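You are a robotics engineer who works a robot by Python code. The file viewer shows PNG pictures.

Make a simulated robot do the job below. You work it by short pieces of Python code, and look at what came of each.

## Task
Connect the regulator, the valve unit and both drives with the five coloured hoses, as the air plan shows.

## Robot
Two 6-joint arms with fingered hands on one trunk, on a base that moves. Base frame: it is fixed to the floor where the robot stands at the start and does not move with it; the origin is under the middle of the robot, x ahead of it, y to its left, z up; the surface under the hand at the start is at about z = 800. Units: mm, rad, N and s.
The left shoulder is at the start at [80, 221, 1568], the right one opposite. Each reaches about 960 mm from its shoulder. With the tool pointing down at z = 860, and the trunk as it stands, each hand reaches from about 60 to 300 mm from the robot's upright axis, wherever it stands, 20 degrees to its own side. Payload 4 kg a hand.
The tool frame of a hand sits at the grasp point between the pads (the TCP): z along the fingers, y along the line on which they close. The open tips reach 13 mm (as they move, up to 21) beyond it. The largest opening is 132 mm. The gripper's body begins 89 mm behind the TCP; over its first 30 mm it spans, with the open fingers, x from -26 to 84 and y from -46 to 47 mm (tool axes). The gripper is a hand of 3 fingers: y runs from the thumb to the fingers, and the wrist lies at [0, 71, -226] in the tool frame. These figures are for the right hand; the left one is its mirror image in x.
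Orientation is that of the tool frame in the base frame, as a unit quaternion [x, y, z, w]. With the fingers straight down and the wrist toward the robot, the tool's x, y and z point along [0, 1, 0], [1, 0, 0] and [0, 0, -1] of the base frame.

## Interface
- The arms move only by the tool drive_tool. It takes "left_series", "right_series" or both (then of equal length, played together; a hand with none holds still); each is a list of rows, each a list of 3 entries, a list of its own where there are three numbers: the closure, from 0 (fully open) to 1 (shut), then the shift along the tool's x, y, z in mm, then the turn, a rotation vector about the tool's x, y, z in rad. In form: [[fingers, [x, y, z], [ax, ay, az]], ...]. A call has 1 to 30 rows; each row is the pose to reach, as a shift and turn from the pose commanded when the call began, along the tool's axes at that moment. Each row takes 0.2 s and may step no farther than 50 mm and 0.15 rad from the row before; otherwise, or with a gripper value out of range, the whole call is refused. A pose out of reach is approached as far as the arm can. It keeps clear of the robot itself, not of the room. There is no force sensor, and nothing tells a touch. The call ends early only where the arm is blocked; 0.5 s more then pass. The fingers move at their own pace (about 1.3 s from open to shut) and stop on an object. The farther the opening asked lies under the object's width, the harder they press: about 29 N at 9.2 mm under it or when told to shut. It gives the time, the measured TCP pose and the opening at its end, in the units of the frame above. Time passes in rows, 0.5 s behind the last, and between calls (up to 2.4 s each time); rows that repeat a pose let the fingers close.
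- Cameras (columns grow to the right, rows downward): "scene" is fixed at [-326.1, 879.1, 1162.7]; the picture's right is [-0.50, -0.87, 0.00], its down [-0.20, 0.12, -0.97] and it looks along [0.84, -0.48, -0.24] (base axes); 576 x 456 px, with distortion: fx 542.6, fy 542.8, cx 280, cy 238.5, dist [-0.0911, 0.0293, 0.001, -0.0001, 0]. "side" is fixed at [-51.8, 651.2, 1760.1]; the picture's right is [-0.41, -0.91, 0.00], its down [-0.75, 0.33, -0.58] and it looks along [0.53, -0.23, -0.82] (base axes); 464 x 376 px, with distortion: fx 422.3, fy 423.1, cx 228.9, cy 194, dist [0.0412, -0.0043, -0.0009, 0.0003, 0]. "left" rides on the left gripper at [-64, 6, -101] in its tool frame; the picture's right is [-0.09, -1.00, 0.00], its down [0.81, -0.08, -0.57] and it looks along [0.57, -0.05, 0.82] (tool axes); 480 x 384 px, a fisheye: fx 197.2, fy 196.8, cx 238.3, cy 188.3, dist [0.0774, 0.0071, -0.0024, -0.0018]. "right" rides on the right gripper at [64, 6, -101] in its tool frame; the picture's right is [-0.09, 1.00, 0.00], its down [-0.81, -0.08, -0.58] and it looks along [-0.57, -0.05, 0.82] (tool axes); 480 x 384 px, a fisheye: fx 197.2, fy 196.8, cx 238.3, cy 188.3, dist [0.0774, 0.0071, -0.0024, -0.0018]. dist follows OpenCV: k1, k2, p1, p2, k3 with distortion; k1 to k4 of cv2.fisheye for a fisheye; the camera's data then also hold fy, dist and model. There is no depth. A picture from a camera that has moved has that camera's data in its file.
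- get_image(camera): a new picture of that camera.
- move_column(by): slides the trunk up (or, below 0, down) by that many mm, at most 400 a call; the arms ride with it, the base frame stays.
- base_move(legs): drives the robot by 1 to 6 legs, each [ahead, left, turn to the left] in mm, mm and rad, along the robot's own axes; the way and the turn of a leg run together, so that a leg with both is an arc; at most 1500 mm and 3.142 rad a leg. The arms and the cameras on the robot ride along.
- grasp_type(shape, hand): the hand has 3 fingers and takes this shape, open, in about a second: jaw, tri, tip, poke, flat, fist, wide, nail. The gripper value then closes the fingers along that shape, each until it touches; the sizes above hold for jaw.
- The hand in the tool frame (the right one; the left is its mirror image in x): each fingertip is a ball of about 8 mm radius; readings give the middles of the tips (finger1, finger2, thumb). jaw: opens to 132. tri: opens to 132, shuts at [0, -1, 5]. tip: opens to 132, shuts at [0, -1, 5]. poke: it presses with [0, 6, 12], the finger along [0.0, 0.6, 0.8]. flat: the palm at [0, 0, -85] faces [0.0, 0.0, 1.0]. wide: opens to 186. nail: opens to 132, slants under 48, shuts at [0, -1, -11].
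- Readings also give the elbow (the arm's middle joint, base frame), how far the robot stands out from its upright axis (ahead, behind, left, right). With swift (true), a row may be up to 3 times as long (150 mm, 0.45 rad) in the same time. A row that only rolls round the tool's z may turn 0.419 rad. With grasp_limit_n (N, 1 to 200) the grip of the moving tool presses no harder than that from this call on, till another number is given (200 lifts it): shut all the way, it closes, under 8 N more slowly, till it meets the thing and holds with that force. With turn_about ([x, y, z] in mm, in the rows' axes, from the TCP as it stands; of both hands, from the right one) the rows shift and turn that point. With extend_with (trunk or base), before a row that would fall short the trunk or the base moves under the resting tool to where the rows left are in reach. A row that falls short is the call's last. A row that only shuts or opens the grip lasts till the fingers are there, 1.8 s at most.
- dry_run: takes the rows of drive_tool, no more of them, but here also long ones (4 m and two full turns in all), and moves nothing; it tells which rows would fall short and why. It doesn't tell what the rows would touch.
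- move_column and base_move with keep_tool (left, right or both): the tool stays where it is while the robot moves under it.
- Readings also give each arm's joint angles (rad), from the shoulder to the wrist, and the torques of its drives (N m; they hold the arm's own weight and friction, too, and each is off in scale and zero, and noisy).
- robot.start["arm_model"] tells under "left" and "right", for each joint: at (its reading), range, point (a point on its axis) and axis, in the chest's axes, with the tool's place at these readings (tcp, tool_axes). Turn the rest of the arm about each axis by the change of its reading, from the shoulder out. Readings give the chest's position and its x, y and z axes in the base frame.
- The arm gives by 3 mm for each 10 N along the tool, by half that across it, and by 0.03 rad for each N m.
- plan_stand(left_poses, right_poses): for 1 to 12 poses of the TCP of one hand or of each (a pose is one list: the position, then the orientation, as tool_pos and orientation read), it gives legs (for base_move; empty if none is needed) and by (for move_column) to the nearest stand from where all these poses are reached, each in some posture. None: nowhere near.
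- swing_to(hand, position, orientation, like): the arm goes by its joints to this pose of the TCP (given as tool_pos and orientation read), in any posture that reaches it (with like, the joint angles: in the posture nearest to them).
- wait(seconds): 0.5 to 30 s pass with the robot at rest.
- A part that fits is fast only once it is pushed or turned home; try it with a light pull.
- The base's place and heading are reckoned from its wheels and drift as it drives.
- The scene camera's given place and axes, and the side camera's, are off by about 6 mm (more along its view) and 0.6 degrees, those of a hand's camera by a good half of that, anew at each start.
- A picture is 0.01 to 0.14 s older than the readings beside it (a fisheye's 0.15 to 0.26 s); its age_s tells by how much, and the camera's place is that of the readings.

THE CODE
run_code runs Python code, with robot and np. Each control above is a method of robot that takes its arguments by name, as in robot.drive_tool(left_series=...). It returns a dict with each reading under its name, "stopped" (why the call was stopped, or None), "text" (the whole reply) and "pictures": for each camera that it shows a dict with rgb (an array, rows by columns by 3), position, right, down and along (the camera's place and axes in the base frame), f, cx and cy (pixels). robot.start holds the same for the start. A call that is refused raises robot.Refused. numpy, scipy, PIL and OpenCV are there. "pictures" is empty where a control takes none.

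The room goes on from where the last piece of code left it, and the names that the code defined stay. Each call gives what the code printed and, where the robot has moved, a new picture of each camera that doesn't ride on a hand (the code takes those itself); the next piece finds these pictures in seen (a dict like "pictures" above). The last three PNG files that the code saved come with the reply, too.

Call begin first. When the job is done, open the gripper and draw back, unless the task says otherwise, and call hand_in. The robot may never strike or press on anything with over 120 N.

Request:
begin()

```text
The code runs in /workdir/runs/start0.
t: 0.0
left_tool_pos: [728.0, 221.5, 1036.0]
left_orientation: [0.686, 0.684, 0.175, 0.175]
left_opening: 132.0
left_shape: jaw
left_fingertips: [[-12.1, 74.1, 5.1], [12.2, 74.2, 5.0], [-0.1, -75.9, 3.3]]
left_joint angles: [0.0, 0.641, 0.0, 0.988, 0.0, -1.824, 0.0]
left_joint torques: [-0.87, 20.03, 0.34, 9.65, -0.26, -0.27, -0.24]
left_elbow: [333.0, 221.0, 1291.7]
right_tool_pos: [566.5, 29.8, 986.7]
right_orientation: [0.707, 0.707, 0.0, -0.001]
right_opening: 131.6
right_shape: jaw
right_fingertips: [[11.4, 73.4, 4.8], [-12.3, 75.0, 4.0], [-0.7, -75.9, 3.9]]
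right_joint angles: [-0.426, 0.73, 0.0, 0.66, 0.298, -2.021, 0.468]
right_joint torques: [-0.77, 20.46, 0.84, 7.14, 0.15, -0.37, -0.19]
right_elbow: [335.0, -107.3, 1311.7]
trunk travel left (down, up): [-820.0, 20.0]
robot x, y, heading: [0.5, -1.4, 0.001]
stands out: [807.0, 290.0, 294.0, 315.0]
chest position: [5.9, 1.5, 1566.9]
chest axes: [[1.0, 0.0, -0.0035], [0.0, 1.0, -0.0007], [0.0035, 0.0007, 1.0]]
at 0 s; pictures: scene, side
```

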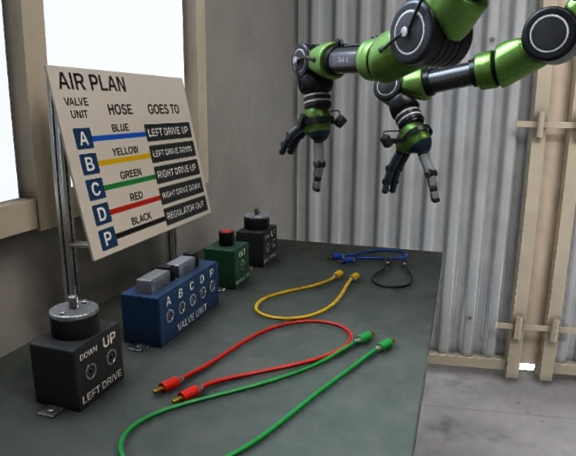

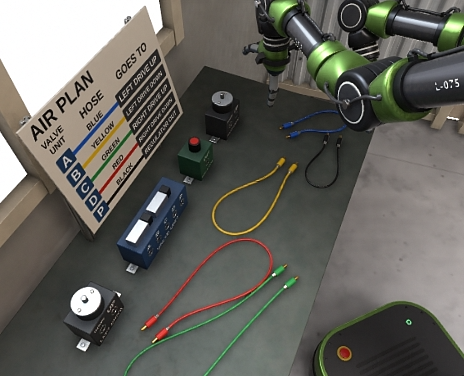

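```python
import cv2, json
from PIL import Image
print({k:v for k,v in robot.start.items() if k not in('pictures','text')})
def save(p,name,s=2,crop=None):
    im=p['rgb']
    if crop: im=im[crop[1]:crop[3],crop[0]:crop[2]]
    im=cv2.resize(im,None,fx=s,fy=s,interpolation=cv2.INTER_CUBIC)
    Image.fromarray(im).save(name)
r=robot.get_image(camera='left'); print({k:v for k,v in r['pictures']['left'].items() if k!='rgb'}); print(r['text'])
save(r['pictures']['left'],'l.png')
r=robot.get_image(camera='right'); save(r['pictures']['right'],'r.png')
save(robot.start['pictures']['scene'],'s.png',3,(0,40,330,430))
```

```text
{'stopped': None, 't': 0.0, 'left_tool_pos': [728.0, 221.5, 1036.0], 'left_orientation': [0.686, 0.684, 0.175, 0.175], 'left_opening': 132.0, 'left_shape': 'jaw', 'left_fingertips': [[-12.1, 74.1, 5.1], [12.2, 74.2, 5.0], [-0.1, -75.9, 3.3]], 'left_joint angles': [0.0, 0.641, 0.0, 0.988, 0.0, -1.824, 0.0], 'left_joint torques': [-0.87, 20.03, 0.34, 9.65, -0.26, -0.27, -0.24], 'left_elbow': [333.0, 221.0, 1291.7], 'right_tool_pos': [566.5, 29.8, 986.7], 'right_orientation': [0.707, 0.707, 0.0, -0.001], 'right_opening': 131.6, 'right_shape': 'jaw', 'right_fingertips': [[11.4, 73.4, 4.8], [-12.3, 75.0, 4.0], [-0.7, -75.9, 3.9]], 'right_joint angles': [-0.426, 0.73, 0.0, 0.66, 0.298, -2.021, 0.468], 'right_joint torques': [-0.77, 20.46, 0.84, 7.14, 0.15, -0.37, -0.19], 'right_elbow': [335.0, -107.3, 1311.7], 'trunk travel left (down, up)': [-820.0, 20.0], 'robot x, y, heading': [0.5, -1.4, 0.001], 'stands out': [807.0, 290.0, 294.0, 315.0], 'chest position': [5.9, 1.5, 1566.9], 'chest axes': [[1.0, 0.0, -0.0035], [0.0, 1.0, -0.0007], [0.0035, 0.0007, 1.0]], 'arm_model': {'left': {'at': [0.0, 0.63984, 0.0, 0.98855, 0.0, -1.82422, 0.0], 'range': [[-1.8675, 1.8675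], [-1.15192, 2.16421], [0.0, 0.0], [0.03491, 2.56563], [-2.86234, 2.86234], [-2.00713, 2.00713], [-3.00197, 3.00197]], 'point': [[74.1, 219.6, 104.2], [74.5, 219.7, 0.6], [141.9, 219.8, -89.4], [329.8, 219.9, -276.7], [441.3, 219.9, -307.9], [673.5, 219.9, -293.7], [660.1, 220.0, -362.4]], 'axis': [[-0.0035, -0.0007, 1.0], [0.0, -1.0, -0.0007], [0.0, 0.0, 0.0], [0.0, -1.0, -0.0007], [-0.9981, 0.0, -0.0611], [0.0, -1.0, -0.0008], [0.191, -0.0008, 0.9816]], 'slides': [False, False, False, False, False, False, False], 'tcp': [721.0, 220.1, -525.3], 'tool_axes': [[-0.0001, 1.0, 0.0008], [0.8747, -0.0003, 0.4846], [0.4846, 0.0007, -0.8747]]}, 'right': {'at': [-0.42569, 0.72937, 0.0, 0.65921, 0.29828, -2.02109, 0.46775], 'range': [[-1.8675, 1.8675], [-1.15192, 2.16421], [0.0, 0.0], [0.03491, 2.56563], [-2.86234, 2.86234], [-2.00713, 2.00713], [-3.00197, 3.00197]], 'point': [[74.1, -222.0, 103.9], [74.5, -222.0, 0.2], [143.0, -191.0, -83.4], [328.7, -106.9, -253.1], [420.7, -65.3, -309.9], [629.2, 29.2, -351.2], [584.5, 29.2, -405.1]], 'axis': [[0.0035, 0.0007, -1.0], [0.4129, -0.9108, 0.0008], [0.0, 0.0, 0.0], [0.4129, -0.9108, 0.0008], [0.8964, 0.4062, -0.1777], [0.3472, -0.8923, -0.2884], [-0.6383, 0.0004, -0.7698]], 'slides': [False, False, False, False, False, False, False], 'tcp': [559.8, 29.3, -577.2], 'tool_axes': [[-0.0001, 1.0, 0.0007], [1.0, 0.0001, 0.0058], [0.0058, 0.0007, -1.0]]}}}
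{'position': array([ 685.7,  156. , 1128.4]), 'right': array([-0.8742, -0.0932, -0.4766]), 'down': array([-0.3415,  0.8157,  0.4669]), 'along': array([ 0.3452,  0.571 , -0.7449]), 'f': 197.2, 'cx': 238.3, 'cy': 188.3, 'fy': 196.8, 'dist': array([ 0.0774,  0.0071, -0.0024, -0.0018]), 'model': 'fisheye', 'age_s': 0.193}
taken
at 0 s; pictures: l.png, r.png, s.png
```

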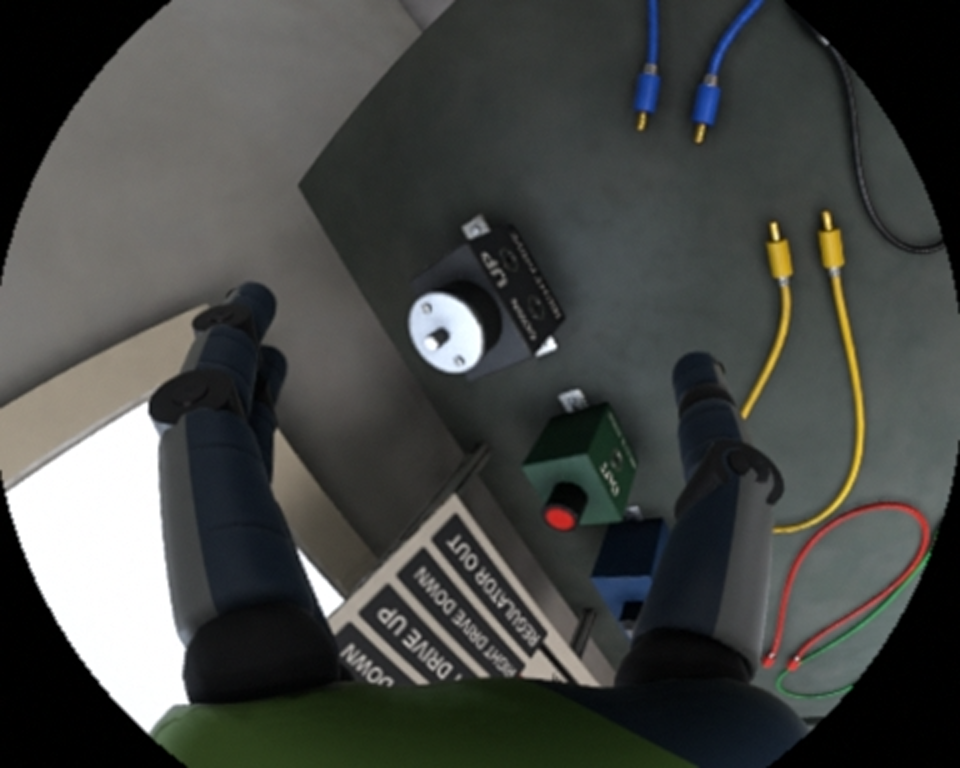

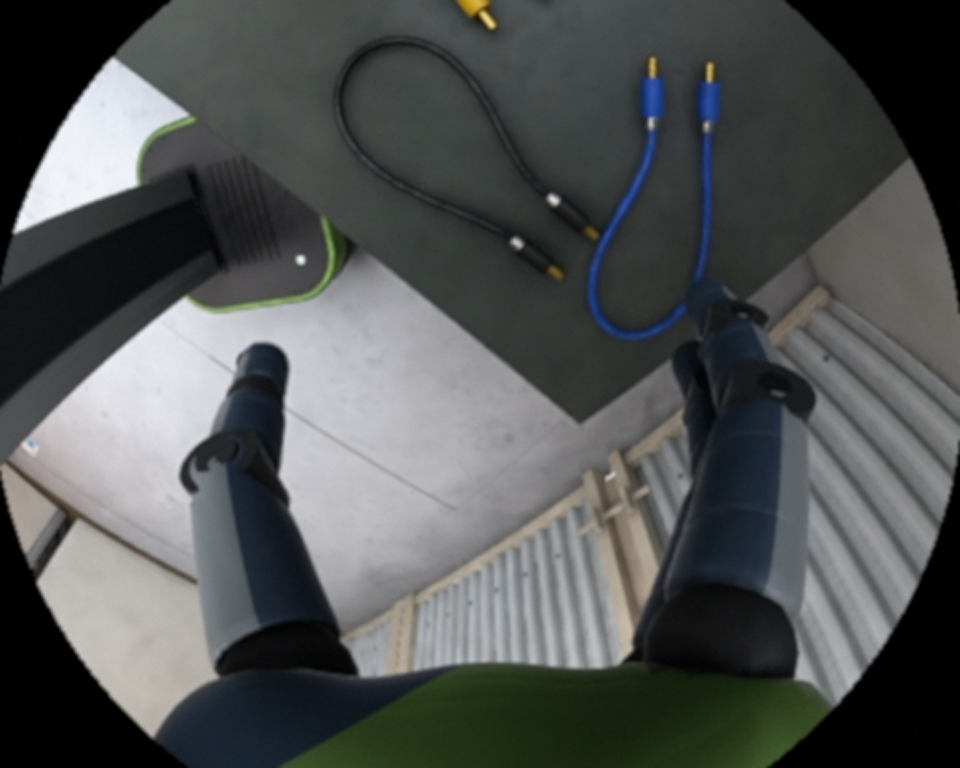

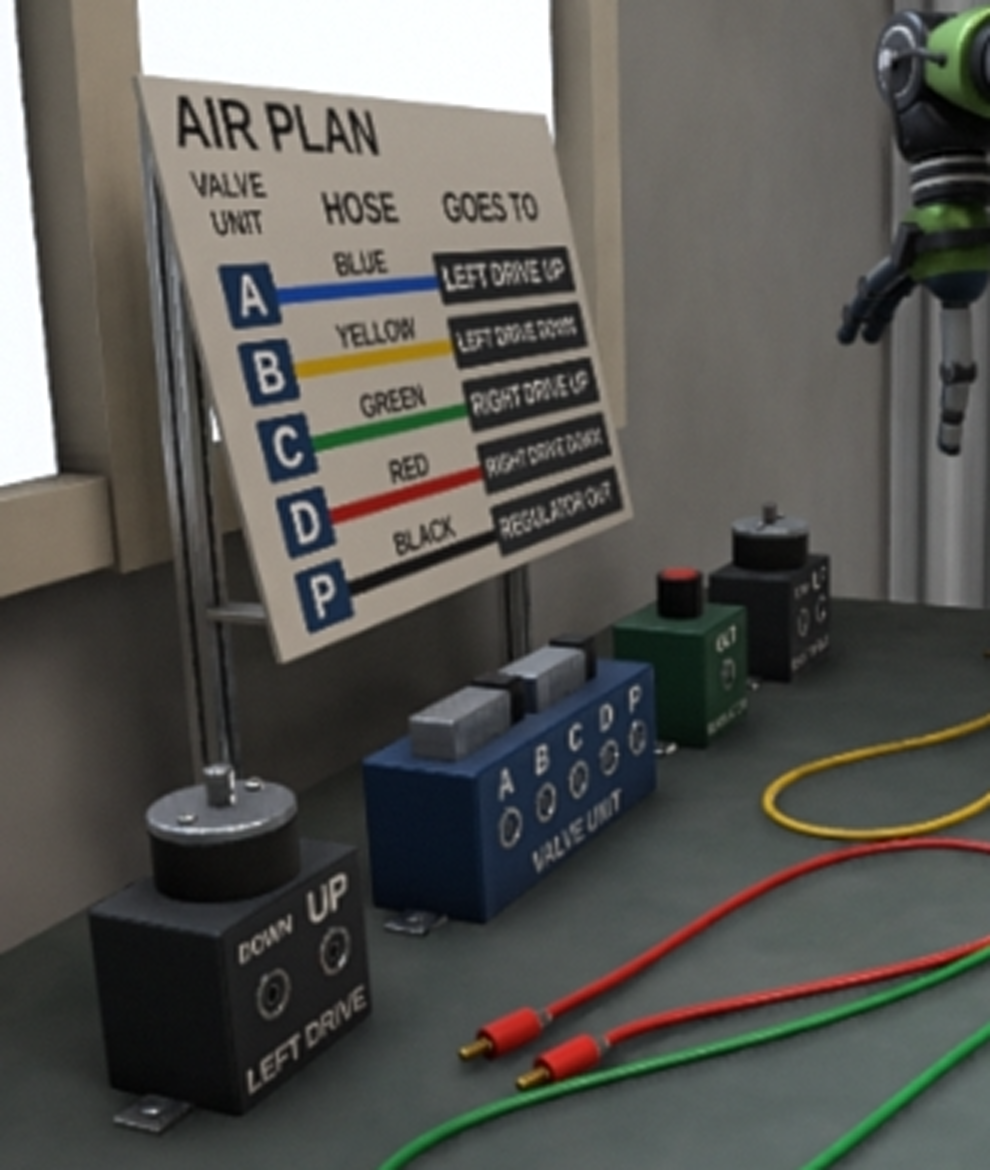

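```python
from scipy.spatial.transform import Rotation as Rot
np.set_printoptions(precision=2,suppress=True,linewidth=150)
def camK(p):
    return np.array([[p['f'],0,p['cx']],[0,p.get('fy',p['f']),p['cy']],[0,0,1.]])
def camR(p): 
    M=np.array([p['right'],p['down'],p['along']],float)
    u,s,vt=np.linalg.svd(M); return u@vt
def proj(p,X):
    X=np.atleast_2d(np.array(X,float)); c=(X-np.array(p['position']))@camR(p).T
    if p.get('model')=='fisheye':
        r=np.hypot(c[:,0],c[:,1])+1e-12; th=np.arctan2(r,c[:,2]); k=p['dist']
        td=th*(1+k[0]*th**2+k[1]*th**4+k[2]*th**6+k[3]*th**8)
        td=np.where(th>1.6,10,td)
        return np.c_[p['f']*td*c[:,0]/r+p['cx'],p['fy']*td*c[:,1]/r+p['cy']]
    x=c[:,0]/c[:,2];y=c[:,1]/c[:,2];k=p['dist'];r2=x*x+y*y
    f=1+k[0]*r2+k[1]*r2**2+k[4]*r2**3
    xd=x*f+2*k[2]*x*y+k[3]*(r2+2*x*x); yd=y*f+k[2]*(r2+2*y*y)+2*k[3]*x*y
    o=np.c_[p['f']*xd+p['cx'],p['fy']*yd+p['cy']]
    o[(c[:,2]<=0)|(r2>1.5)]=-1e4
    return o
def ray(p,uv):
    u,v=uv
    if p.get('model')=='fisheye':
        x=(u-p['cx'])/p['f'];y=(v-p['cy'])/p['fy'];td=np.hypot(x,y)+1e-12;k=p['dist'];th=td
        for i in range(30): th=td/(1+k[0]*th**2+k[1]*th**4+k[2]*th**6+k[3]*th**8)
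        d=np.array([np.sin(th)*x/td,np.sin(th)*y/td,np.cos(th)])
    else:
        n=cv2.undistortPoints(np.array([[[u,v]]],float),camK(p),np.array(p['dist'],float))[0,0]
        d=np.array([n[0],n[1],1]);d/=np.linalg.norm(d)
    return np.array(p['position'],float),camR(p).T@d
def onz(p,uv,z):
    o,d=ray(p,uv); return o+d*(z-o[2])/d[2]
def tri(obs):
    A=np.zeros((3,3));b=np.zeros(3)
    for p,uv in obs:
        o,d=ray(p,uv);M=np.eye(3)-np.outer(d,d);A+=M;b+=M@o
    X=np.linalg.solve(A,b)
    return X,[np.round(proj(p,X)[0]-np.array(uv),1) for p,uv in obs]
def planeview(p,O,ex,ey,w,h,s):
    # image centred on O; ex = right, ey = down; s px per mm
    uu,vv=np.meshgrid((np.arange(int(w*s))+.5)/s-w/2,(np.arange(int(h*s))+.5)/s-h/2)
    X=np.array(O)+uu.reshape(-1,1)*np.array(ex)+vv.reshape(-1,1)*np.array(ey)
    q=proj(p,X).astype(np.float32)
    return cv2.remap(p['rgb'],q[:,0].reshape(uu.shape),q[:,1].reshape(uu.shape),cv2.INTER_CUBIC)
S0=robot.start['pictures']
L0=robot.get_image(camera='left')['pictures']['left'];R0=robot.get_image(camera='right')['pictures']['right']
print({k:v for k,v in S0['side'].items() if k!='rgb'})
print('red tip',tri([(S0['scene'],(153.5,391)),(S0['side'],(142,330))]))
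print('green ',tri([(S0['scene'],(386,344)),(S0['side'],(291.5,283))]))
print('yellow',tri([(S0['scene'],(338,274)),(S0['side'],(281,162.5)),(L0,(390,129))]))
print('regknob',tri([(S0['scene'],(226,232)),(S0['side'],(194,141)),(L0,(280,258.5))]))
print('rdrive pin',tri([(S0['scene'],(256.5,209)),(S0['side'],(222,95)),(L0,(216,171))]))
print('ldrive pin',tri([(S0['scene'],(72.5,297)),(S0['side'],(83.5,296))]))
def top(p,O=(500,450,810),w=1400,h=900,s=0.8):
    im=planeview(p,O,(0,-1,0),(-1,0,0),w,h,s).copy()
    for x in range(-1000,2000,100):
        v=int((O[0]-x+h/2)*s); cv2.line(im,(0,v),(12,v),(255,255,0),1); cv2.putText(im,str(x),(14,v+4),0,0.4,(255,255,0),1)
    for y in range(-1000,2000,100):
        u=int((O[1]-y+w/2)*s); cv2.line(im,(u,0),(u,12),(255,255,0),1); cv2.putText(im,str(y),(u-12,24),0,0.4,(255,255,0),1)
    return im
Image.fromarray(top(S0['side'],h=1100)).save('a.png')
Image.fromarray(top(S0['scene'],h=1100)).save('b.png')
```

```text
{'position': array([ -51.8,  651.2, 1760.1]), 'right': array([-0.41, -0.91,  0.  ]), 'down': array([-0.75,  0.33, -0.58]), 'along': array([ 0.53, -0.23, -0.82]), 'f': 422.3, 'cx': 228.9, 'cy': 194.0, 'fy': 423.1, 'dist': array([ 0.04, -0.  , -0.  ,  0.  ,  0.  ]), 'model': 'radial', 'age_s': 0.078}
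red tip (array([303.81, 707.05, 805.12]), [array([0.1, 0. ]), array([-0., -0.])])
green  (array([266.9 , 345.86, 803.71]), [array([0.9, 0. ]), array([-0.5, -0.1])])
yellow (array([604.  , 196.87, 806.46]), [array([ 0. , -1.2]), array([-1.,  1.]), array([ 0.6, -2. ])])
regknob (array([693.35, 424.75, 911.44]), [array([-0.2, -2. ]), array([-0.6,  0.8]), array([ 0.9, -1.8])])
rdrive pin (array([812.9, 290.9, 928.1]), [array([-0.4, -1.5]), array([-0.7,  0.4]), array([ 1.7, -2.2])])
ldrive pin (array([373.9 , 787.2 , 926.94]), [array([-1.1, -0.2]), array([ 0.7, -0.1])])
at 0 s; pictures: a.png, b.png
```

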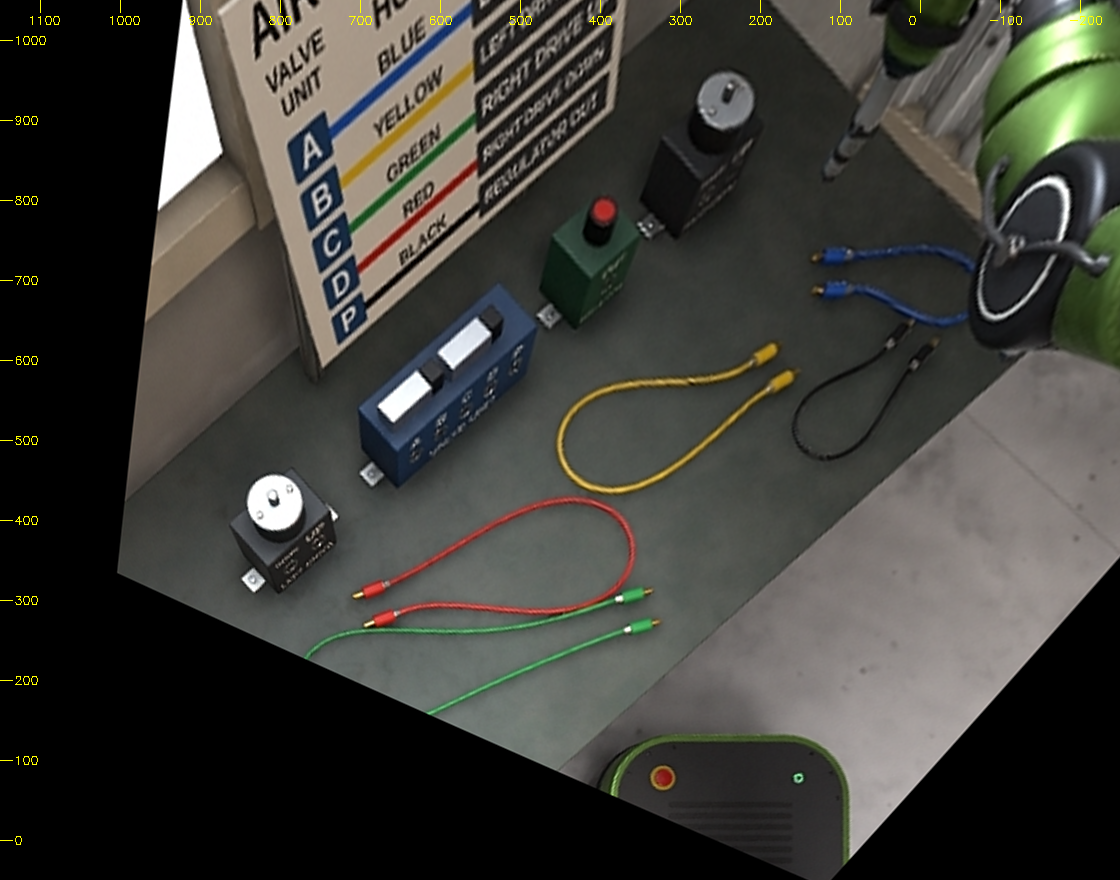

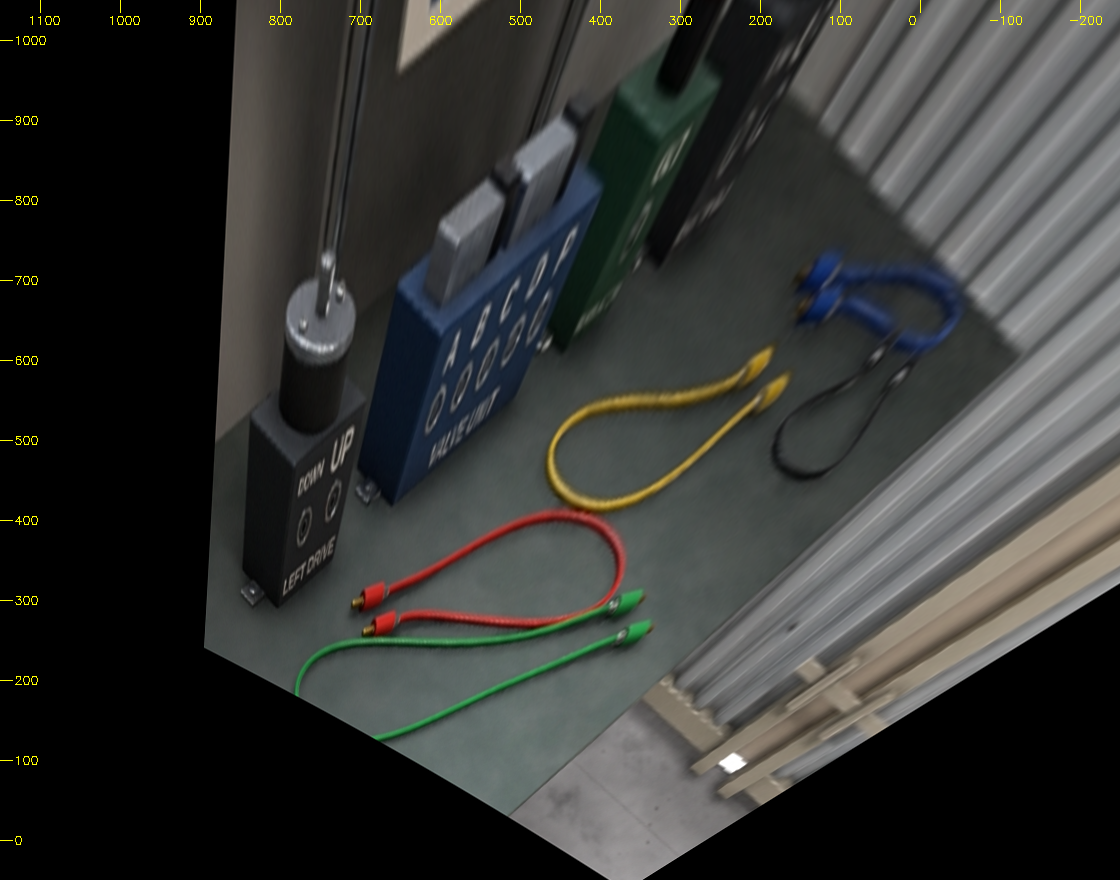

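```python
sc,sd=S0['scene'],S0['side']
pts={'bTL':((46,65),(15,134)),'bTR':((182,78),(146,7)),'bBR':((211,212),(179,112)),'bBL':((93,260),(94,234)),
 'valveFLB':((162,346.5),(146,268)),'valveFLT':((158,297),(139,254)),'valveFRT':((218,261),(185,185)),'ldFLB':((80,410),(99,346)),'ldFRT':((119,322),(120,293))}
W={}
for k,(a,b) in pts.items():
    W[k],e=tri([(sc,a),(sd,b)]);print(k,W[k],e)
e1=onz(sd,(290,375),800);e2=onz(sd,(372,135),800);print(e1,e2,np.degrees(np.arctan2(*(e2-e1)[1::-1])))
e1=onz(sc,(413,455),800);e2=onz(sc,(444,252),800);print(e1,e2,np.degrees(np.arctan2(*(e2-e1)[1::-1])))
print(onz(R0,(290,211),800),onz(R0,(58,28),800),onz(L0,(149,92),800))
save(sd,'a.png',3)
save(sc,'b.png',2)
```

```text
bTL [ 551.01  775.07 1228.45] [array([-2.8, -0.9]), array([2.7, 0. ])]
bTR [ 831.99  459.52 1226.54] [array([-0.2, -0. ]), array([0.2, 0. ])]
bBR [789.08 422.9  934.66] [array([-2.3, -0.4]), array([1.9, 0.3])]
bBL [503.32 733.48 936.7 ] [array([-0.2, -0. ]), array([ 0.1, -0. ])]
valveFLB [448.55 651.34 797.22] [array([-1.5, -0.2]), array([0.9, 0. ])]
valveFLT [444.56 654.7  881.84] [array([-1.9, -0.3]), array([1.3, 0. ])]
valveFRT [590.32 489.42 878.85] [array([-0.5, -0.1]), array([0.4, 0. ])]
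ldFLB [309.73 801.69 801.34] [array([-1.6, -0.2]), array([ 0.9, -0.1])]
ldFRT [374.13 725.71 879.56] [array([2.4, 0.3]), array([-1.5,  0. ])]
[ 86.57 447.63 800.  ] [ 593.39 -116.36  800.  ] -48.05644216575128
[ 39.2  503.61 800.  ] [ 629.56 -159.72  800.  ] -48.33075662510647
[ 651.33 -171.83  800.  ] [309.59 215.19 800.  ] [1109.99  228.65  800.  ]
at 0 s; pictures: a.png, b.png
```

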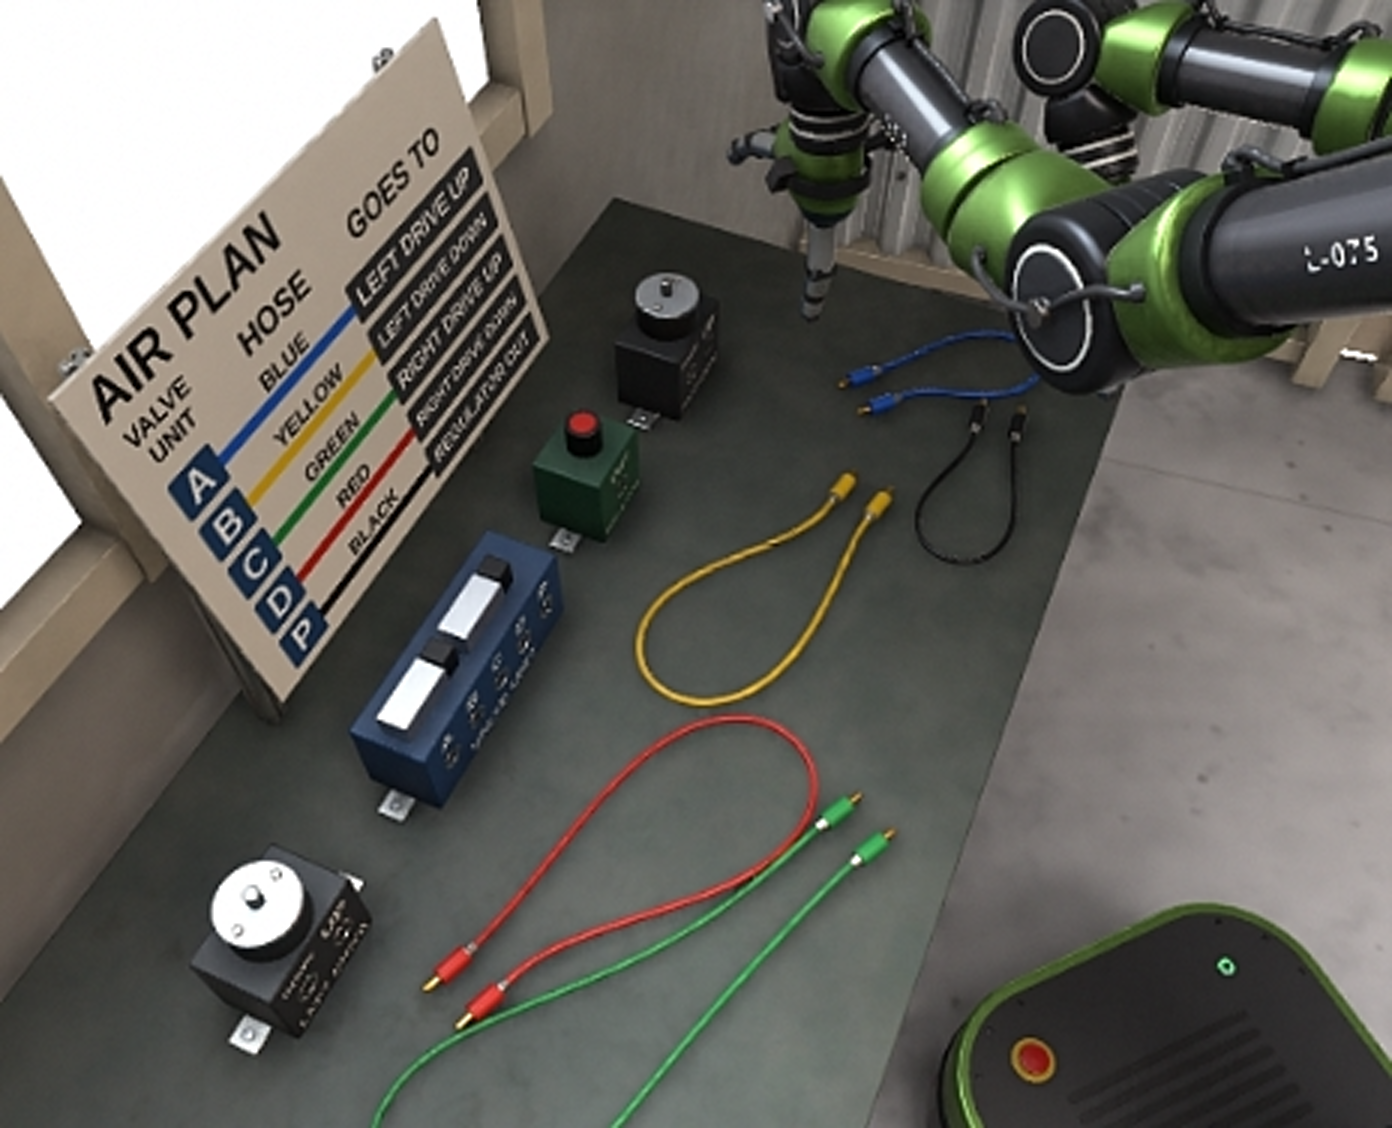

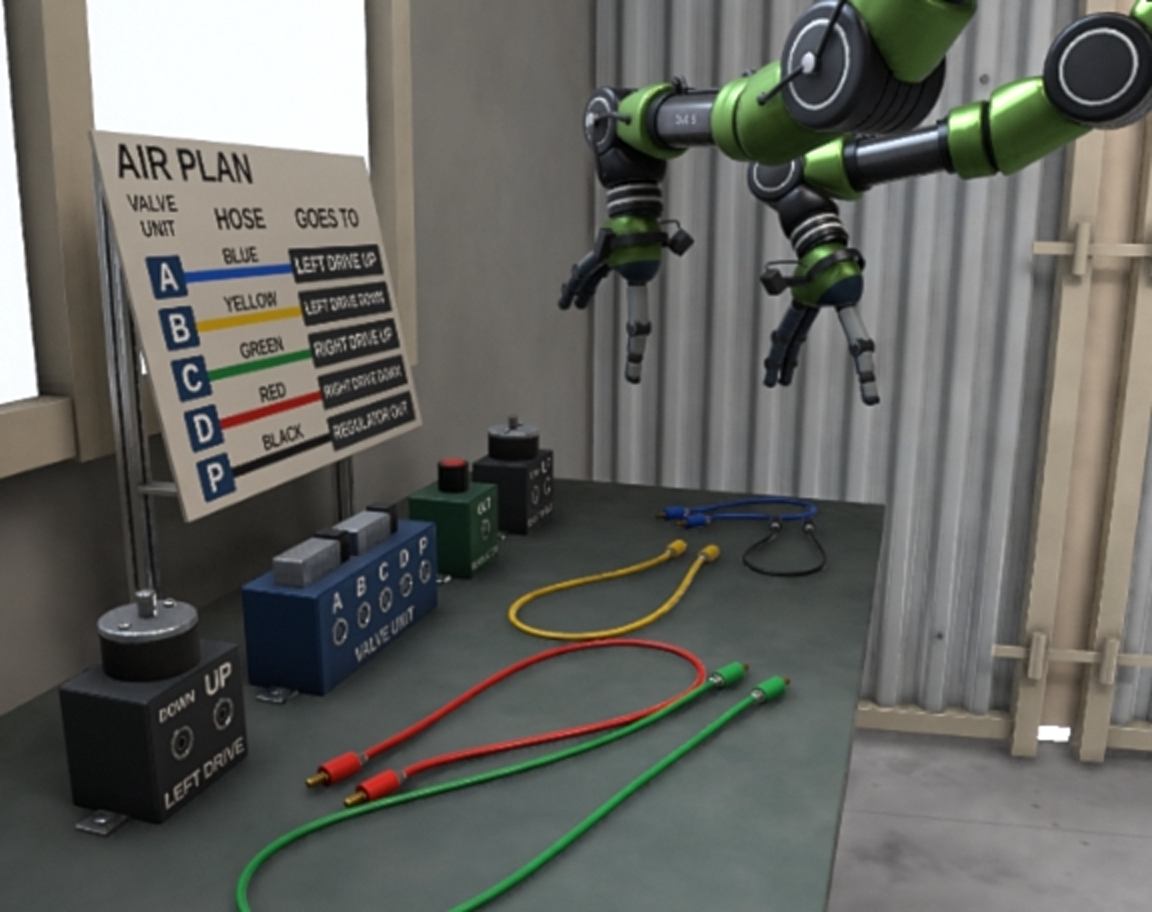

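```python
from scipy.optimize import least_squares
HB=np.radians(41.7)
RB=Rot.from_euler('z',HB).as_matrix()   # bench->base
def toB(p):
    q=dict(p)
    for k in('position','right','down','along'): q[k]=RB.T@np.array(p[k],float)
    return q
AM=robot.start['arm_model']
def fk(h,q):
    m=AM[h];R=np.eye(3);t=np.zeros(3);P=[]
    for i in range(7):
        P.append(R@np.array(m['point'][i])+t)
        if i==2: continue
        a=np.array(m['axis'][i]);a=a/np.linalg.norm(a);p=np.array(m['point'][i])
        Ri=Rot.from_rotvec(a*(q[i]-m['at'][i])).as_matrix()
        t=R@(p-Ri@p)+t;R=R@Ri
    return R@np.array(m['tcp'])+t,R@np.array(m['tool_axes']).T,P
IDX=[0,1,3,4,5,6]
def ik(h,pos,R,q0):
    rg=np.array(AM[h]['range'])[IDX]
    def f(x):
        q=np.zeros(7);q[IDX]=x;p,Rr,_=fk(h,q)
        return np.r_[p-pos,200*Rot.from_matrix(Rr.T@R).as_rotvec()]
    s=least_squares(f,np.clip(np.array(q0)[IDX],rg[:,0]+1e-3,rg[:,1]-1e-3),bounds=(rg[:,0],rg[:,1]),max_nfev=60)
    q=np.zeros(7);q[IDX]=s.x
    return q,np.linalg.norm(s.fun)
def Rtool(h,yaw,pitch=0):
    # yaw (deg): direction in which a held plug points, from the bench normal; pitch: plug nose up
    d=np.array([1.,0,0]);z=np.array([0,0,-1.]);x=-d if h=='right' else d
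    R=np.c_[x,np.cross(z,x),z]
    return Rot.from_euler('z',yaw,degrees=True).as_matrix()@Rot.from_euler('y',-pitch,degrees=True).as_matrix()@R
for ch in(1250,1350,1450):
  for (x,y,yaw) in[(650,0,0),(650,-221,0),(650,-400,0),(650,150,0),(600,-221,0),(720,-221,0),(450,-221,0),(450,-221,70),(350,-221,70),(450,-221,140),(450,-221,-60),(450,-221,-100)]:
    q,e=ik('right',np.array([x,y,845-ch]),Rtool('right',yaw),AM['right']['at'])
    print(ch,x,y,yaw,q,round(e,1),fk('right',q)[2][3]+[0,0,ch])
```

```text
1250 650 0 0 [-0.47  0.85  0.    0.93 -0.7  -2.01 -1.36] 10.8 [ 348.72  -83.19 1032.11]
1250 650 -221 0 [-0.12  0.62  0.    1.35 -0.76 -1.96 -1.75] 0.0 [ 323.63 -190.85  969.17]
1250 650 -400 0 [ 0.18  1.27  0.    0.03 -0.71 -1.5  -1.64] 69.3 [ 438.29 -287.51 1177.  ]
1250 650 150 0 [-0.66  1.22  0.    0.21 -0.55 -1.8  -0.94] 17.4 [ 364.42    0.89 1159.05]
1250 600 -221 0 [-0.14  0.48  0.    1.58 -0.79 -2.01 -1.82] 5.9 [ 281.68 -193.6   936.7 ]
1250 720 -221 0 [-0.11  0.85  0.    0.94 -0.72 -1.81 -1.63] 0.0 [ 380.05 -187.96 1032.28]
1250 450 -221 0 [-0.18  1.11  0.    0.03 -0.74 -2.01 -1.45] 193.6 [ 422.09 -157.9  1119.5 ]
1250 450 -221 70 [-0.1   1.15  0.    0.03 -0.37 -1.49 -2.62] 242.1 [ 430.38 -184.42 1132.1 ]
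1250 350 -221 70 [-0.12 -0.31  0.    2.57 -0.3  -1.62 -2.79] 1.1 [  -0.44 -230.87  880.96]
1250 450 -221 140 [ 0.16  0.03  0.    2.25  0.61 -1.82  2.4 ] 0.0 [ 123.96 -229.46  876.68]
1250 450 -221 -60 [-0.01  1.09  0.    0.03 -0.34 -2.01 -0.74] 194.0 [ 424.42 -217.09 1110.44]
1250 450 -221 -100 [-0.01  1.07  0.    0.03  0.13 -2.01  0.3 ] 201.5 [ 422.16 -218.26 1104.86]
1350 650 0 0 [-0.47  0.85  0.    0.65 -0.63 -1.81 -1.16] 0.0 [ 348.09  -82.87 1131.51]
1350 650 -221 0 [-0.12  0.57  0.    1.15 -0.71 -1.77 -1.57] 0.0 [ 308.75 -192.71 1056.46]
1350 650 -400 0 [ 0.18  0.59  0.    1.12 -0.69 -1.56 -1.8 ] 0.0 [ 311.85 -265.96 1060.83]
1350 650 150 0 [-0.65  1.09  0.    0.21 -0.54 -1.61 -0.85] 37.5 [ 352.69   -9.14 1211.12]
1350 600 -221 0 [-0.15  1.09  0.    0.03 -0.7  -1.6  -1.29] 78.3 [ 421.53 -170.97 1212.45]
1350 720 -221 0 [-0.11  0.87  0.    0.61 -0.69 -1.57 -1.43] 0.0 [ 384.78 -187.45 1139.15]
1350 450 -221 0 [-0.19  0.03  0.    1.92 -0.76 -1.98 -1.69] 0.0 [ 124.72 -212.33  976.82]
1350 450 -221 70 [-0.08 -0.16  0.    2.12 -0.28 -1.32 -2.73] 0.0 [  54.35 -223.4   973.88]
1350 350 -221 70 [-0.12 -0.44  0.    2.34 -0.31 -1.27 -2.68] 0.0 [ -49.75 -236.72  994.7 ]
1350 450 -221 140 [ 0.16 -0.09  0.    2.06  0.58 -1.56  2.23] 0.0 [  78.73 -222.14  973.36]
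1350 450 -221 -60 [-0.06  0.97  0.    0.03 -0.31 -2.01 -0.51] 135.9 [ 405.68 -201.62 1171.56]
1350 450 -221 -100 [ 0.01  0.97  0.    0.03  0.11 -2.01  0.19] 136.7 [ 405.12 -226.66 1169.45]
1450 650 0 0 [-0.47  0.93  0.    0.21 -0.61 -1.45 -0.93] 19.0 [ 363.02  -76.26 1256.44]
1450 650 -221 0 [-0.12  0.62  0.    0.77 -0.69 -1.51 -1.36] 0.0 [ 322.46 -191.01 1168.12]
1450 650 -400 0 [ 0.19  0.65  0.    0.72 -0.72 -1.3  -1.58] 0.0 [ 327.66 -269.   1175.05]
1450 650 150 0 [-0.65  0.96  0.    0.21 -0.53 -1.4  -0.76] 66.9 [ 336.86  -23.45 1266.41]
1450 600 -221 0 [-0.14  0.43  0.    1.09 -0.69 -1.62 -1.44] 0.0 [ 263.28 -196.14 1125.07]
1450 720 -221 0 [-0.11  0.93  0.    0.21 -0.73 -1.24 -1.18] 21.8 [ 395.84 -187.77 1256.35]
1450 450 -221 0 [-0.19 -0.    0.    1.67 -0.7  -1.77 -1.49] 0.0 [ 111.96 -214.76 1075.27]
1450 450 -221 70 [-0.08 -0.19  0.    1.86 -0.32 -1.04 -2.64] 0.0 [  40.54 -224.51 1074.87]
1450 350 -221 70 [-0.12 -0.46  0.    2.06 -0.35 -0.99 -2.57] 0.0 [ -57.12 -237.58 1097.4 ]
1450 450 -221 140 [ 0.16 -0.13  0.    1.8   0.61 -1.32  2.06] 0.0 [  64.9  -219.9  1073.46]
1450 450 -221 -60 [-0.06  0.03  0.    1.58 -0.34 -2.01 -0.6 ] 51.3 [ 124.95 -218.88 1076.74]
1450 450 -221 -100 [ 0.03  0.87  0.    0.03  0.1  -1.94  0.13] 87.4 [ 386.7  -230.42 1239.33]
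at 0 s; pictures: none, as the robot has not moved
```

```python
ST=dict(robot.start);G={'left':0.0,'right':0.0}
def upd(r):
    for k,v in r.items():
        if k not in('pictures','text'): ST[k]=v
    if r.get('stopped'): print('STOPPED',r['stopped'])
    return r
def pose(h):
    return RB.T@np.array(ST[h+'_tool_pos']),RB.T@Rot.from_quat(ST[h+'_orientation']).as_matrix()
def ypr(h,R=None):
    if R is None: R=pose(h)[1]
    D=R@Rtool(h,0).T
    a=Rot.from_matrix(D).as_euler('ZYX',degrees=True);return np.array([a[0],-a[1],a[2]])
def show(h):
    p,R=pose(h);print(h,'t',ST['t'],'pos',p,'ypr',ypr(h),'open',ST[h+'_opening'],'q',np.array(ST[h+'_joint angles']))
def mkrows(h,way,v=30,w=0.12):
    # way: list of (pos,R,g)
    p0,R0_=pose(h);pa,Ra,ga=p0,R0_,G[h];rows=[]
    for (p,R,g) in way:
        p=pa if p is None else np.array(p,float);R=Ra if R is None else R;g=ga if g is None else g
        rv=Rot.from_matrix(Ra.T@R).as_rotvec()
        n=int(max(1,np.ceil(np.linalg.norm(p-pa)/v),np.ceil(np.linalg.norm(rv)/w)))
        for i in range(1,n+1):
            s=i/n;pi=pa+(p-pa)*s;Ri=Ra@Rot.from_rotvec(rv*s).as_matrix()
            rows.append((pi,Ri,g))
        pa,Ra,ga=p,R,g
    return rows
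def rel(rows,p0,R0_):
    return [[float(g),(R0_.T@(p-p0)).tolist(),Rot.from_matrix(R0_.T@R).as_rotvec().tolist()] for p,R,g in rows]
def path(h,way,v=30,w=0.12,dry=False,**kw):
    rows=mkrows(h,way,v,w);p0,R0_=pose(h)
    if dry:
        k=int(np.ceil(len(rows)/30));rr=rows[::-1][::k][::-1]
        r=robot.dry_run(**{h+'_series':rel(rr,p0,R0_)});print(r['text']);return r
    for i in range(0,len(rows),20):
        ch=rows[i:i+20]
        r=upd(robot.drive_tool(**{h+'_series':rel(ch,p0,R0_)},**kw));G[h]=ch[-1][2]
        if r.get('stopped'): print(r['text'][:400]);break
        p0,R0_=ch[-1][0],ch[-1][1]
    return r
def go(h,p=None,R=None,g=None,**kw): return path(h,[(p,R,g)],**kw)
def by(h,d,g=None,**kw): return go(h,pose(h)[0]+np.array(d,float),None,g,**kw)
def grip(h,g,**kw):
    G[h]=g;return upd(robot.drive_tool(**{h+'_series':[[float(g),[0,0,0],[0,0,0]]]},**kw))
def cam(c):
    r=robot.get_image(camera=c);p=toB(r['pictures'][c])
    if c in G: p['tp'],p['tR']=pose(c)
    return p
# poses in the robot's present frame: bench yaw -41.7
go('right',RB.T@np.array([520,-200,1130]),Rtool('right',-41.7+10),dry=True)
go('left',RB.T@np.array([520,200,1130]),Rtool('left',-41.7-10),dry=True)
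show('left');show('right')
```

```text
right hand would fall short: row 1, 2, 3, 4, 5, 6, 7, 8, 9, 10, 11, 12, 13, 14, 15 (row 1: joint 5 at its end (1 is at the shoulder); short by 18.0 mm and 0.105 rad; another posture of the arm reaches the last pose; with extend_with the robot looks for a place from which the rows are in reach)
right fingertips at the last pose, as now bent (base frame): [[494.0, -129.0, 1126.0], [517.0, -125.0, 1126.0], [531.0, -274.0, 1127.0]]
left hand would fall short: row 4, 5, 6, 7, 8, 9, 10, 11, 12, 13, 14, 15 (row 4: joint 5 at its end (1 is at the shoulder); short by 5.0 mm and 0.035 rad; another posture of the arm reaches the last pose; with extend_with the robot looks for a place from which the rows are in reach)
left fingertips at the last pose, as now bent (base frame): [[494.0, 128.0, 1127.0], [518.0, 124.0, 1127.0], [532.0, 273.0, 1128.0]]
left t 0.0 pos [ 690.9  -318.91 1036.  ] ypr [ 48.14   0.04 -28.66] open 132.0 q [ 0.    0.64  0.    0.99  0.   -1.82  0.  ]
right t 0.0 pos [ 442.79 -354.6   986.7 ] ypr [-131.7    -0.08   -0.08] open 131.6 q [-0.43  0.73  0.    0.66  0.3  -2.02  0.47]
at 0 s; pictures: scene, side
```

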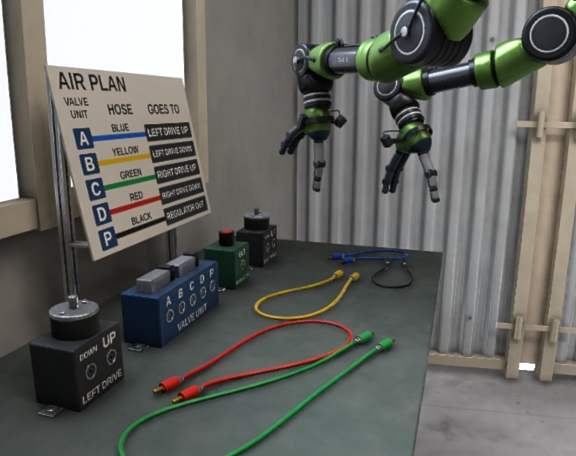

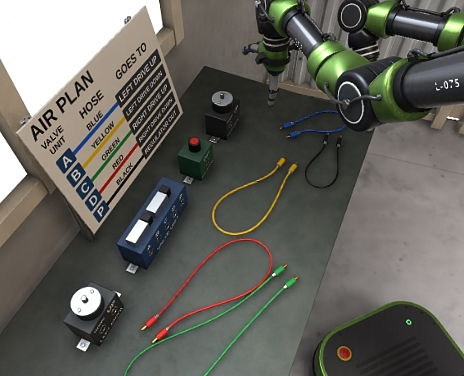

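```python
def chest():
    return RB.T@np.array(ST['chest position']),RB.T@np.array(ST['chest axes']).T
def chk(h,way,verbose=True,q=None,dc=(0,0,0)):
    c,C=chest();c=c+np.array(dc);q=np.array(ST[h+'_joint angles']) if q is None else q;worst=0;mm=9
    rg=np.array(AM[h]['range'])
    for p,R,g in mkrows(h,way,50,0.2):
        q,e=ik(h,C.T@(p+[0,0,6]-c),C.T@R,q);worst=max(worst,e)
        mm=min(mm,np.min(np.minimum(q-rg[:,0],rg[:,1]-q)[IDX]))
    if verbose: print(h,'worst',round(worst,1),'margin',round(mm,2),'q',q)
    return worst,mm,q
wr=[(RB.T@np.array([590,-60,986]),Rtool('right',-41.7-30),None),(RB.T@np.array([540,-200,1010]),Rtool('right',-41.7+10),None)]
wl=[(RB.T@np.array([660,221,1020]),Rtool('left',-41.7+20),None),(RB.T@np.array([540,200,1010]),Rtool('left',-41.7-10),None)]
chk('right',wr);chk('left',wl)
path('right',wr,dry=True);path('left',wl,dry=True)
```

```text
right worst 10.8 margin 0.0 q [-0.2   0.21  0.    1.57 -0.71 -1.75 -1.69]
left worst 0.0 margin 0.1 q [-0.2   0.21  0.    1.57 -0.71 -1.75 -1.69]
right hand would fall short: row 1, 2, 3, 4, 5, 6, 7, 8, 9, 10, 11, 12, 13, 14, 15 (row 1: joint 5 at its end (1 is at the shoulder); short by 6.0 mm and 0.052 rad; another posture of the arm reaches the last pose; with extend_with the robot looks for a place from which the rows are in reach)
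right fingertips at the last pose, as now bent (base frame): [[514.0, -129.0, 1006.0], [537.0, -125.0, 1006.0], [551.0, -274.0, 1007.0]]
every row is in reach
left fingertips at the last pose, as now bent (base frame): [[514.0, 128.0, 1007.0], [538.0, 124.0, 1007.0], [552.0, 273.0, 1008.0]]
at 0 s; pictures: scene, side
```

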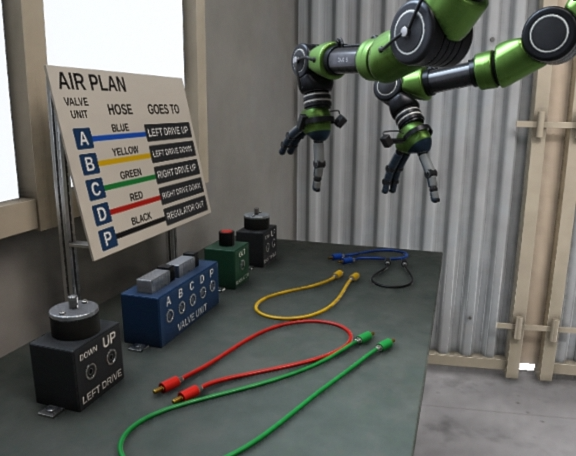

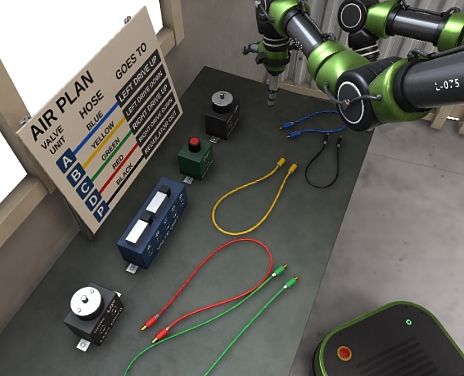

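```python
p,R=pose('right')
Rt=R@Rot.from_rotvec([-0.25,0,0]).as_matrix()
print(RB@Rt[:,2])
wr=[(RB.T@np.array([610,0,986]),Rt,None),(RB.T@np.array([600,-120,986]),Rtool('right',-41.7-20),None),(RB.T@np.array([540,-200,1010]),Rtool('right',-41.7+10),None)]
w,m,q=chk('right',wr)
if w<2:
    path('right',wr);show('right')
    path('left',wl);show('left')
```

```text
[ 0.25  0.   -0.97]
right worst 9.0 margin 0.0 q [-0.2   0.21  0.    1.57 -0.71 -1.75 -1.69]
at 0 s; pictures: none, as the robot has not moved
```

```python
c,C=chest();q=np.array(ST['right_joint angles'])
for p_,R_,g in mkrows('right',wr,50,0.2):
    q,e=ik('right',C.T@(p_+[0,0,6]-c),C.T@R_,q);print(q,round(e,1))
```

```text
[-0.4   0.67  0.    0.81  0.24 -2.    0.44] 0.0
[-0.39  0.61  0.    0.92  0.18 -1.94  0.41] 0.0
[-0.37  0.62  0.    0.9   0.08 -2.    0.21] 0.0
[-0.35  0.63  0.    0.86 -0.03 -2.01  0.01] 5.3
[-0.34  0.64  0.    0.83 -0.14 -2.01 -0.2 ] 9.0
[-0.33  0.63  0.    0.84 -0.26 -2.01 -0.41] 8.9
[-0.32  0.61  0.    0.89 -0.38 -2.01 -0.62] 5.0
[-0.31  0.58  0.    0.95 -0.49 -1.99 -0.83] 0.0
[-0.3   0.55  0.    0.99 -0.58 -1.94 -1.03] 0.0
[-0.27  0.42  0.    1.22 -0.66 -1.91 -1.26] 0.0
[-0.24  0.31  0.    1.41 -0.7  -1.84 -1.48] 0.0
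[-0.2   0.21  0.    1.57 -0.71 -1.75 -1.69] 0.0
at 0 s; pictures: none, as the robot has not moved
```

```python
tilt=Rot.from_rotvec(RB.T@np.array([0,-0.2,0])).as_matrix()
wr=[(RB.T@np.array([610,0,986]),Rt,None),(RB.T@np.array([610,-120,986]),tilt@Rtool('right',-41.7-20),None),(RB.T@np.array([540,-200,1010]),Rtool('right',-41.7+10),None)]
w,m,q=chk('right',wr)
if w<2:
    path('right',wr);show('right')
    path('left',wl);show('left')
    r=upd(robot.base_move(legs=[[0,0,HB]]));print(r['text'])
    L1=cam('left');R1=cam('right');save(L1,'l.png');save(R1,'r.png')
```

```text
right worst 3.3 margin 0.0 q [-0.2   0.21  0.    1.57 -0.71 -1.75 -1.69]
at 0 s; pictures: none, as the robot has not moved
```

```python
tilt=Rot.from_rotvec(RB.T@np.array([0,-0.3,0])).as_matrix()
wr=[(RB.T@np.array([620,0,976]),Rt,None),(RB.T@np.array([630,-120,976]),tilt@Rtool('right',-41.7-20),None),(RB.T@np.array([540,-200,1010]),Rtool('right',-41.7+10),None)]
w,m,q=chk('right',wr)
if w<2:
    path('right',wr);show('right')
    path('left',wl);show('left')
    r=upd(robot.base_move(legs=[[0,0,HB]]));print(r['text'])
    L1=cam('left');R1=cam('right');save(L1,'l.png');save(R1,'r.png')
```

```text
right worst 0.0 margin 0.04 q [-0.2   0.21  0.    1.57 -0.71 -1.75 -1.69]
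right t 5.3 pos [ 268.25 -507.81 1009.9 ] ypr [-31.72  -0.14  -0.33] open 131.6 q [-0.2   0.19  0.    1.58 -0.72 -1.74 -1.68]
left t 9.9 pos [ 536.55 -208.04 1010.3 ] ypr [-51.8    0.23   0.02] open 132.0 q [-0.2   0.19  0.    1.58 -0.71 -1.73 -1.68]
t: 12.4
left_tool_pos: [266.6, 509.6, 1010.1]
left_orientation: [0.962, 0.273, 0.001, -0.001]
left_opening: 132.0
left_shape: jaw
left_fingertips: [[-12.1, 74.1, 5.1], [12.2, 74.2, 5.0], [-0.1, -75.9, 3.3]]
left_joint angles: [-0.201, 0.19, 0.0, 1.58, -0.71, -1.733, -1.677]
left_joint torques: [-1.92, 13.63, 0.75, 8.73, -1.14, -0.17, -0.32]
left_elbow: [4.4, 272.4, 1205.1]
right_tool_pos: [536.1, 210.0, 1010.0]
right_orientation: [-0.437, 0.899, -0.003, 0.001]
right_opening: 131.6
right_shape: jaw
right_fingertips: [[11.4, 73.4, 4.8], [-12.3, 75.0, 4.0], [-0.7, -75.9, 3.9]]
right_joint angles: [-0.202, 0.195, 0.0, 1.574, -0.716, -1.738, -1.679]
right_joint torques: [-0.17, 12.12, 1.21, 8.73, -0.41, 0.1, -0.15]
right_elbow: [272.4, -20.7, 1206.5]
trunk travel left (down, up): [-820.0, 20.0]
robot x, y, heading: [0.1, 1.9, 0.731]
stands out: [575.0, 290.0, 305.0, 306.0]
chest position: [4.1, 2.3, 1567.2]
chest axes: [[0.7445, 0.6676, -0.0024], [-0.6676, 0.7445, 0.0003], [0.002, 0.0014, 1.0]]
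at 12 s; pictures: scene, side, l.png, r.png
```

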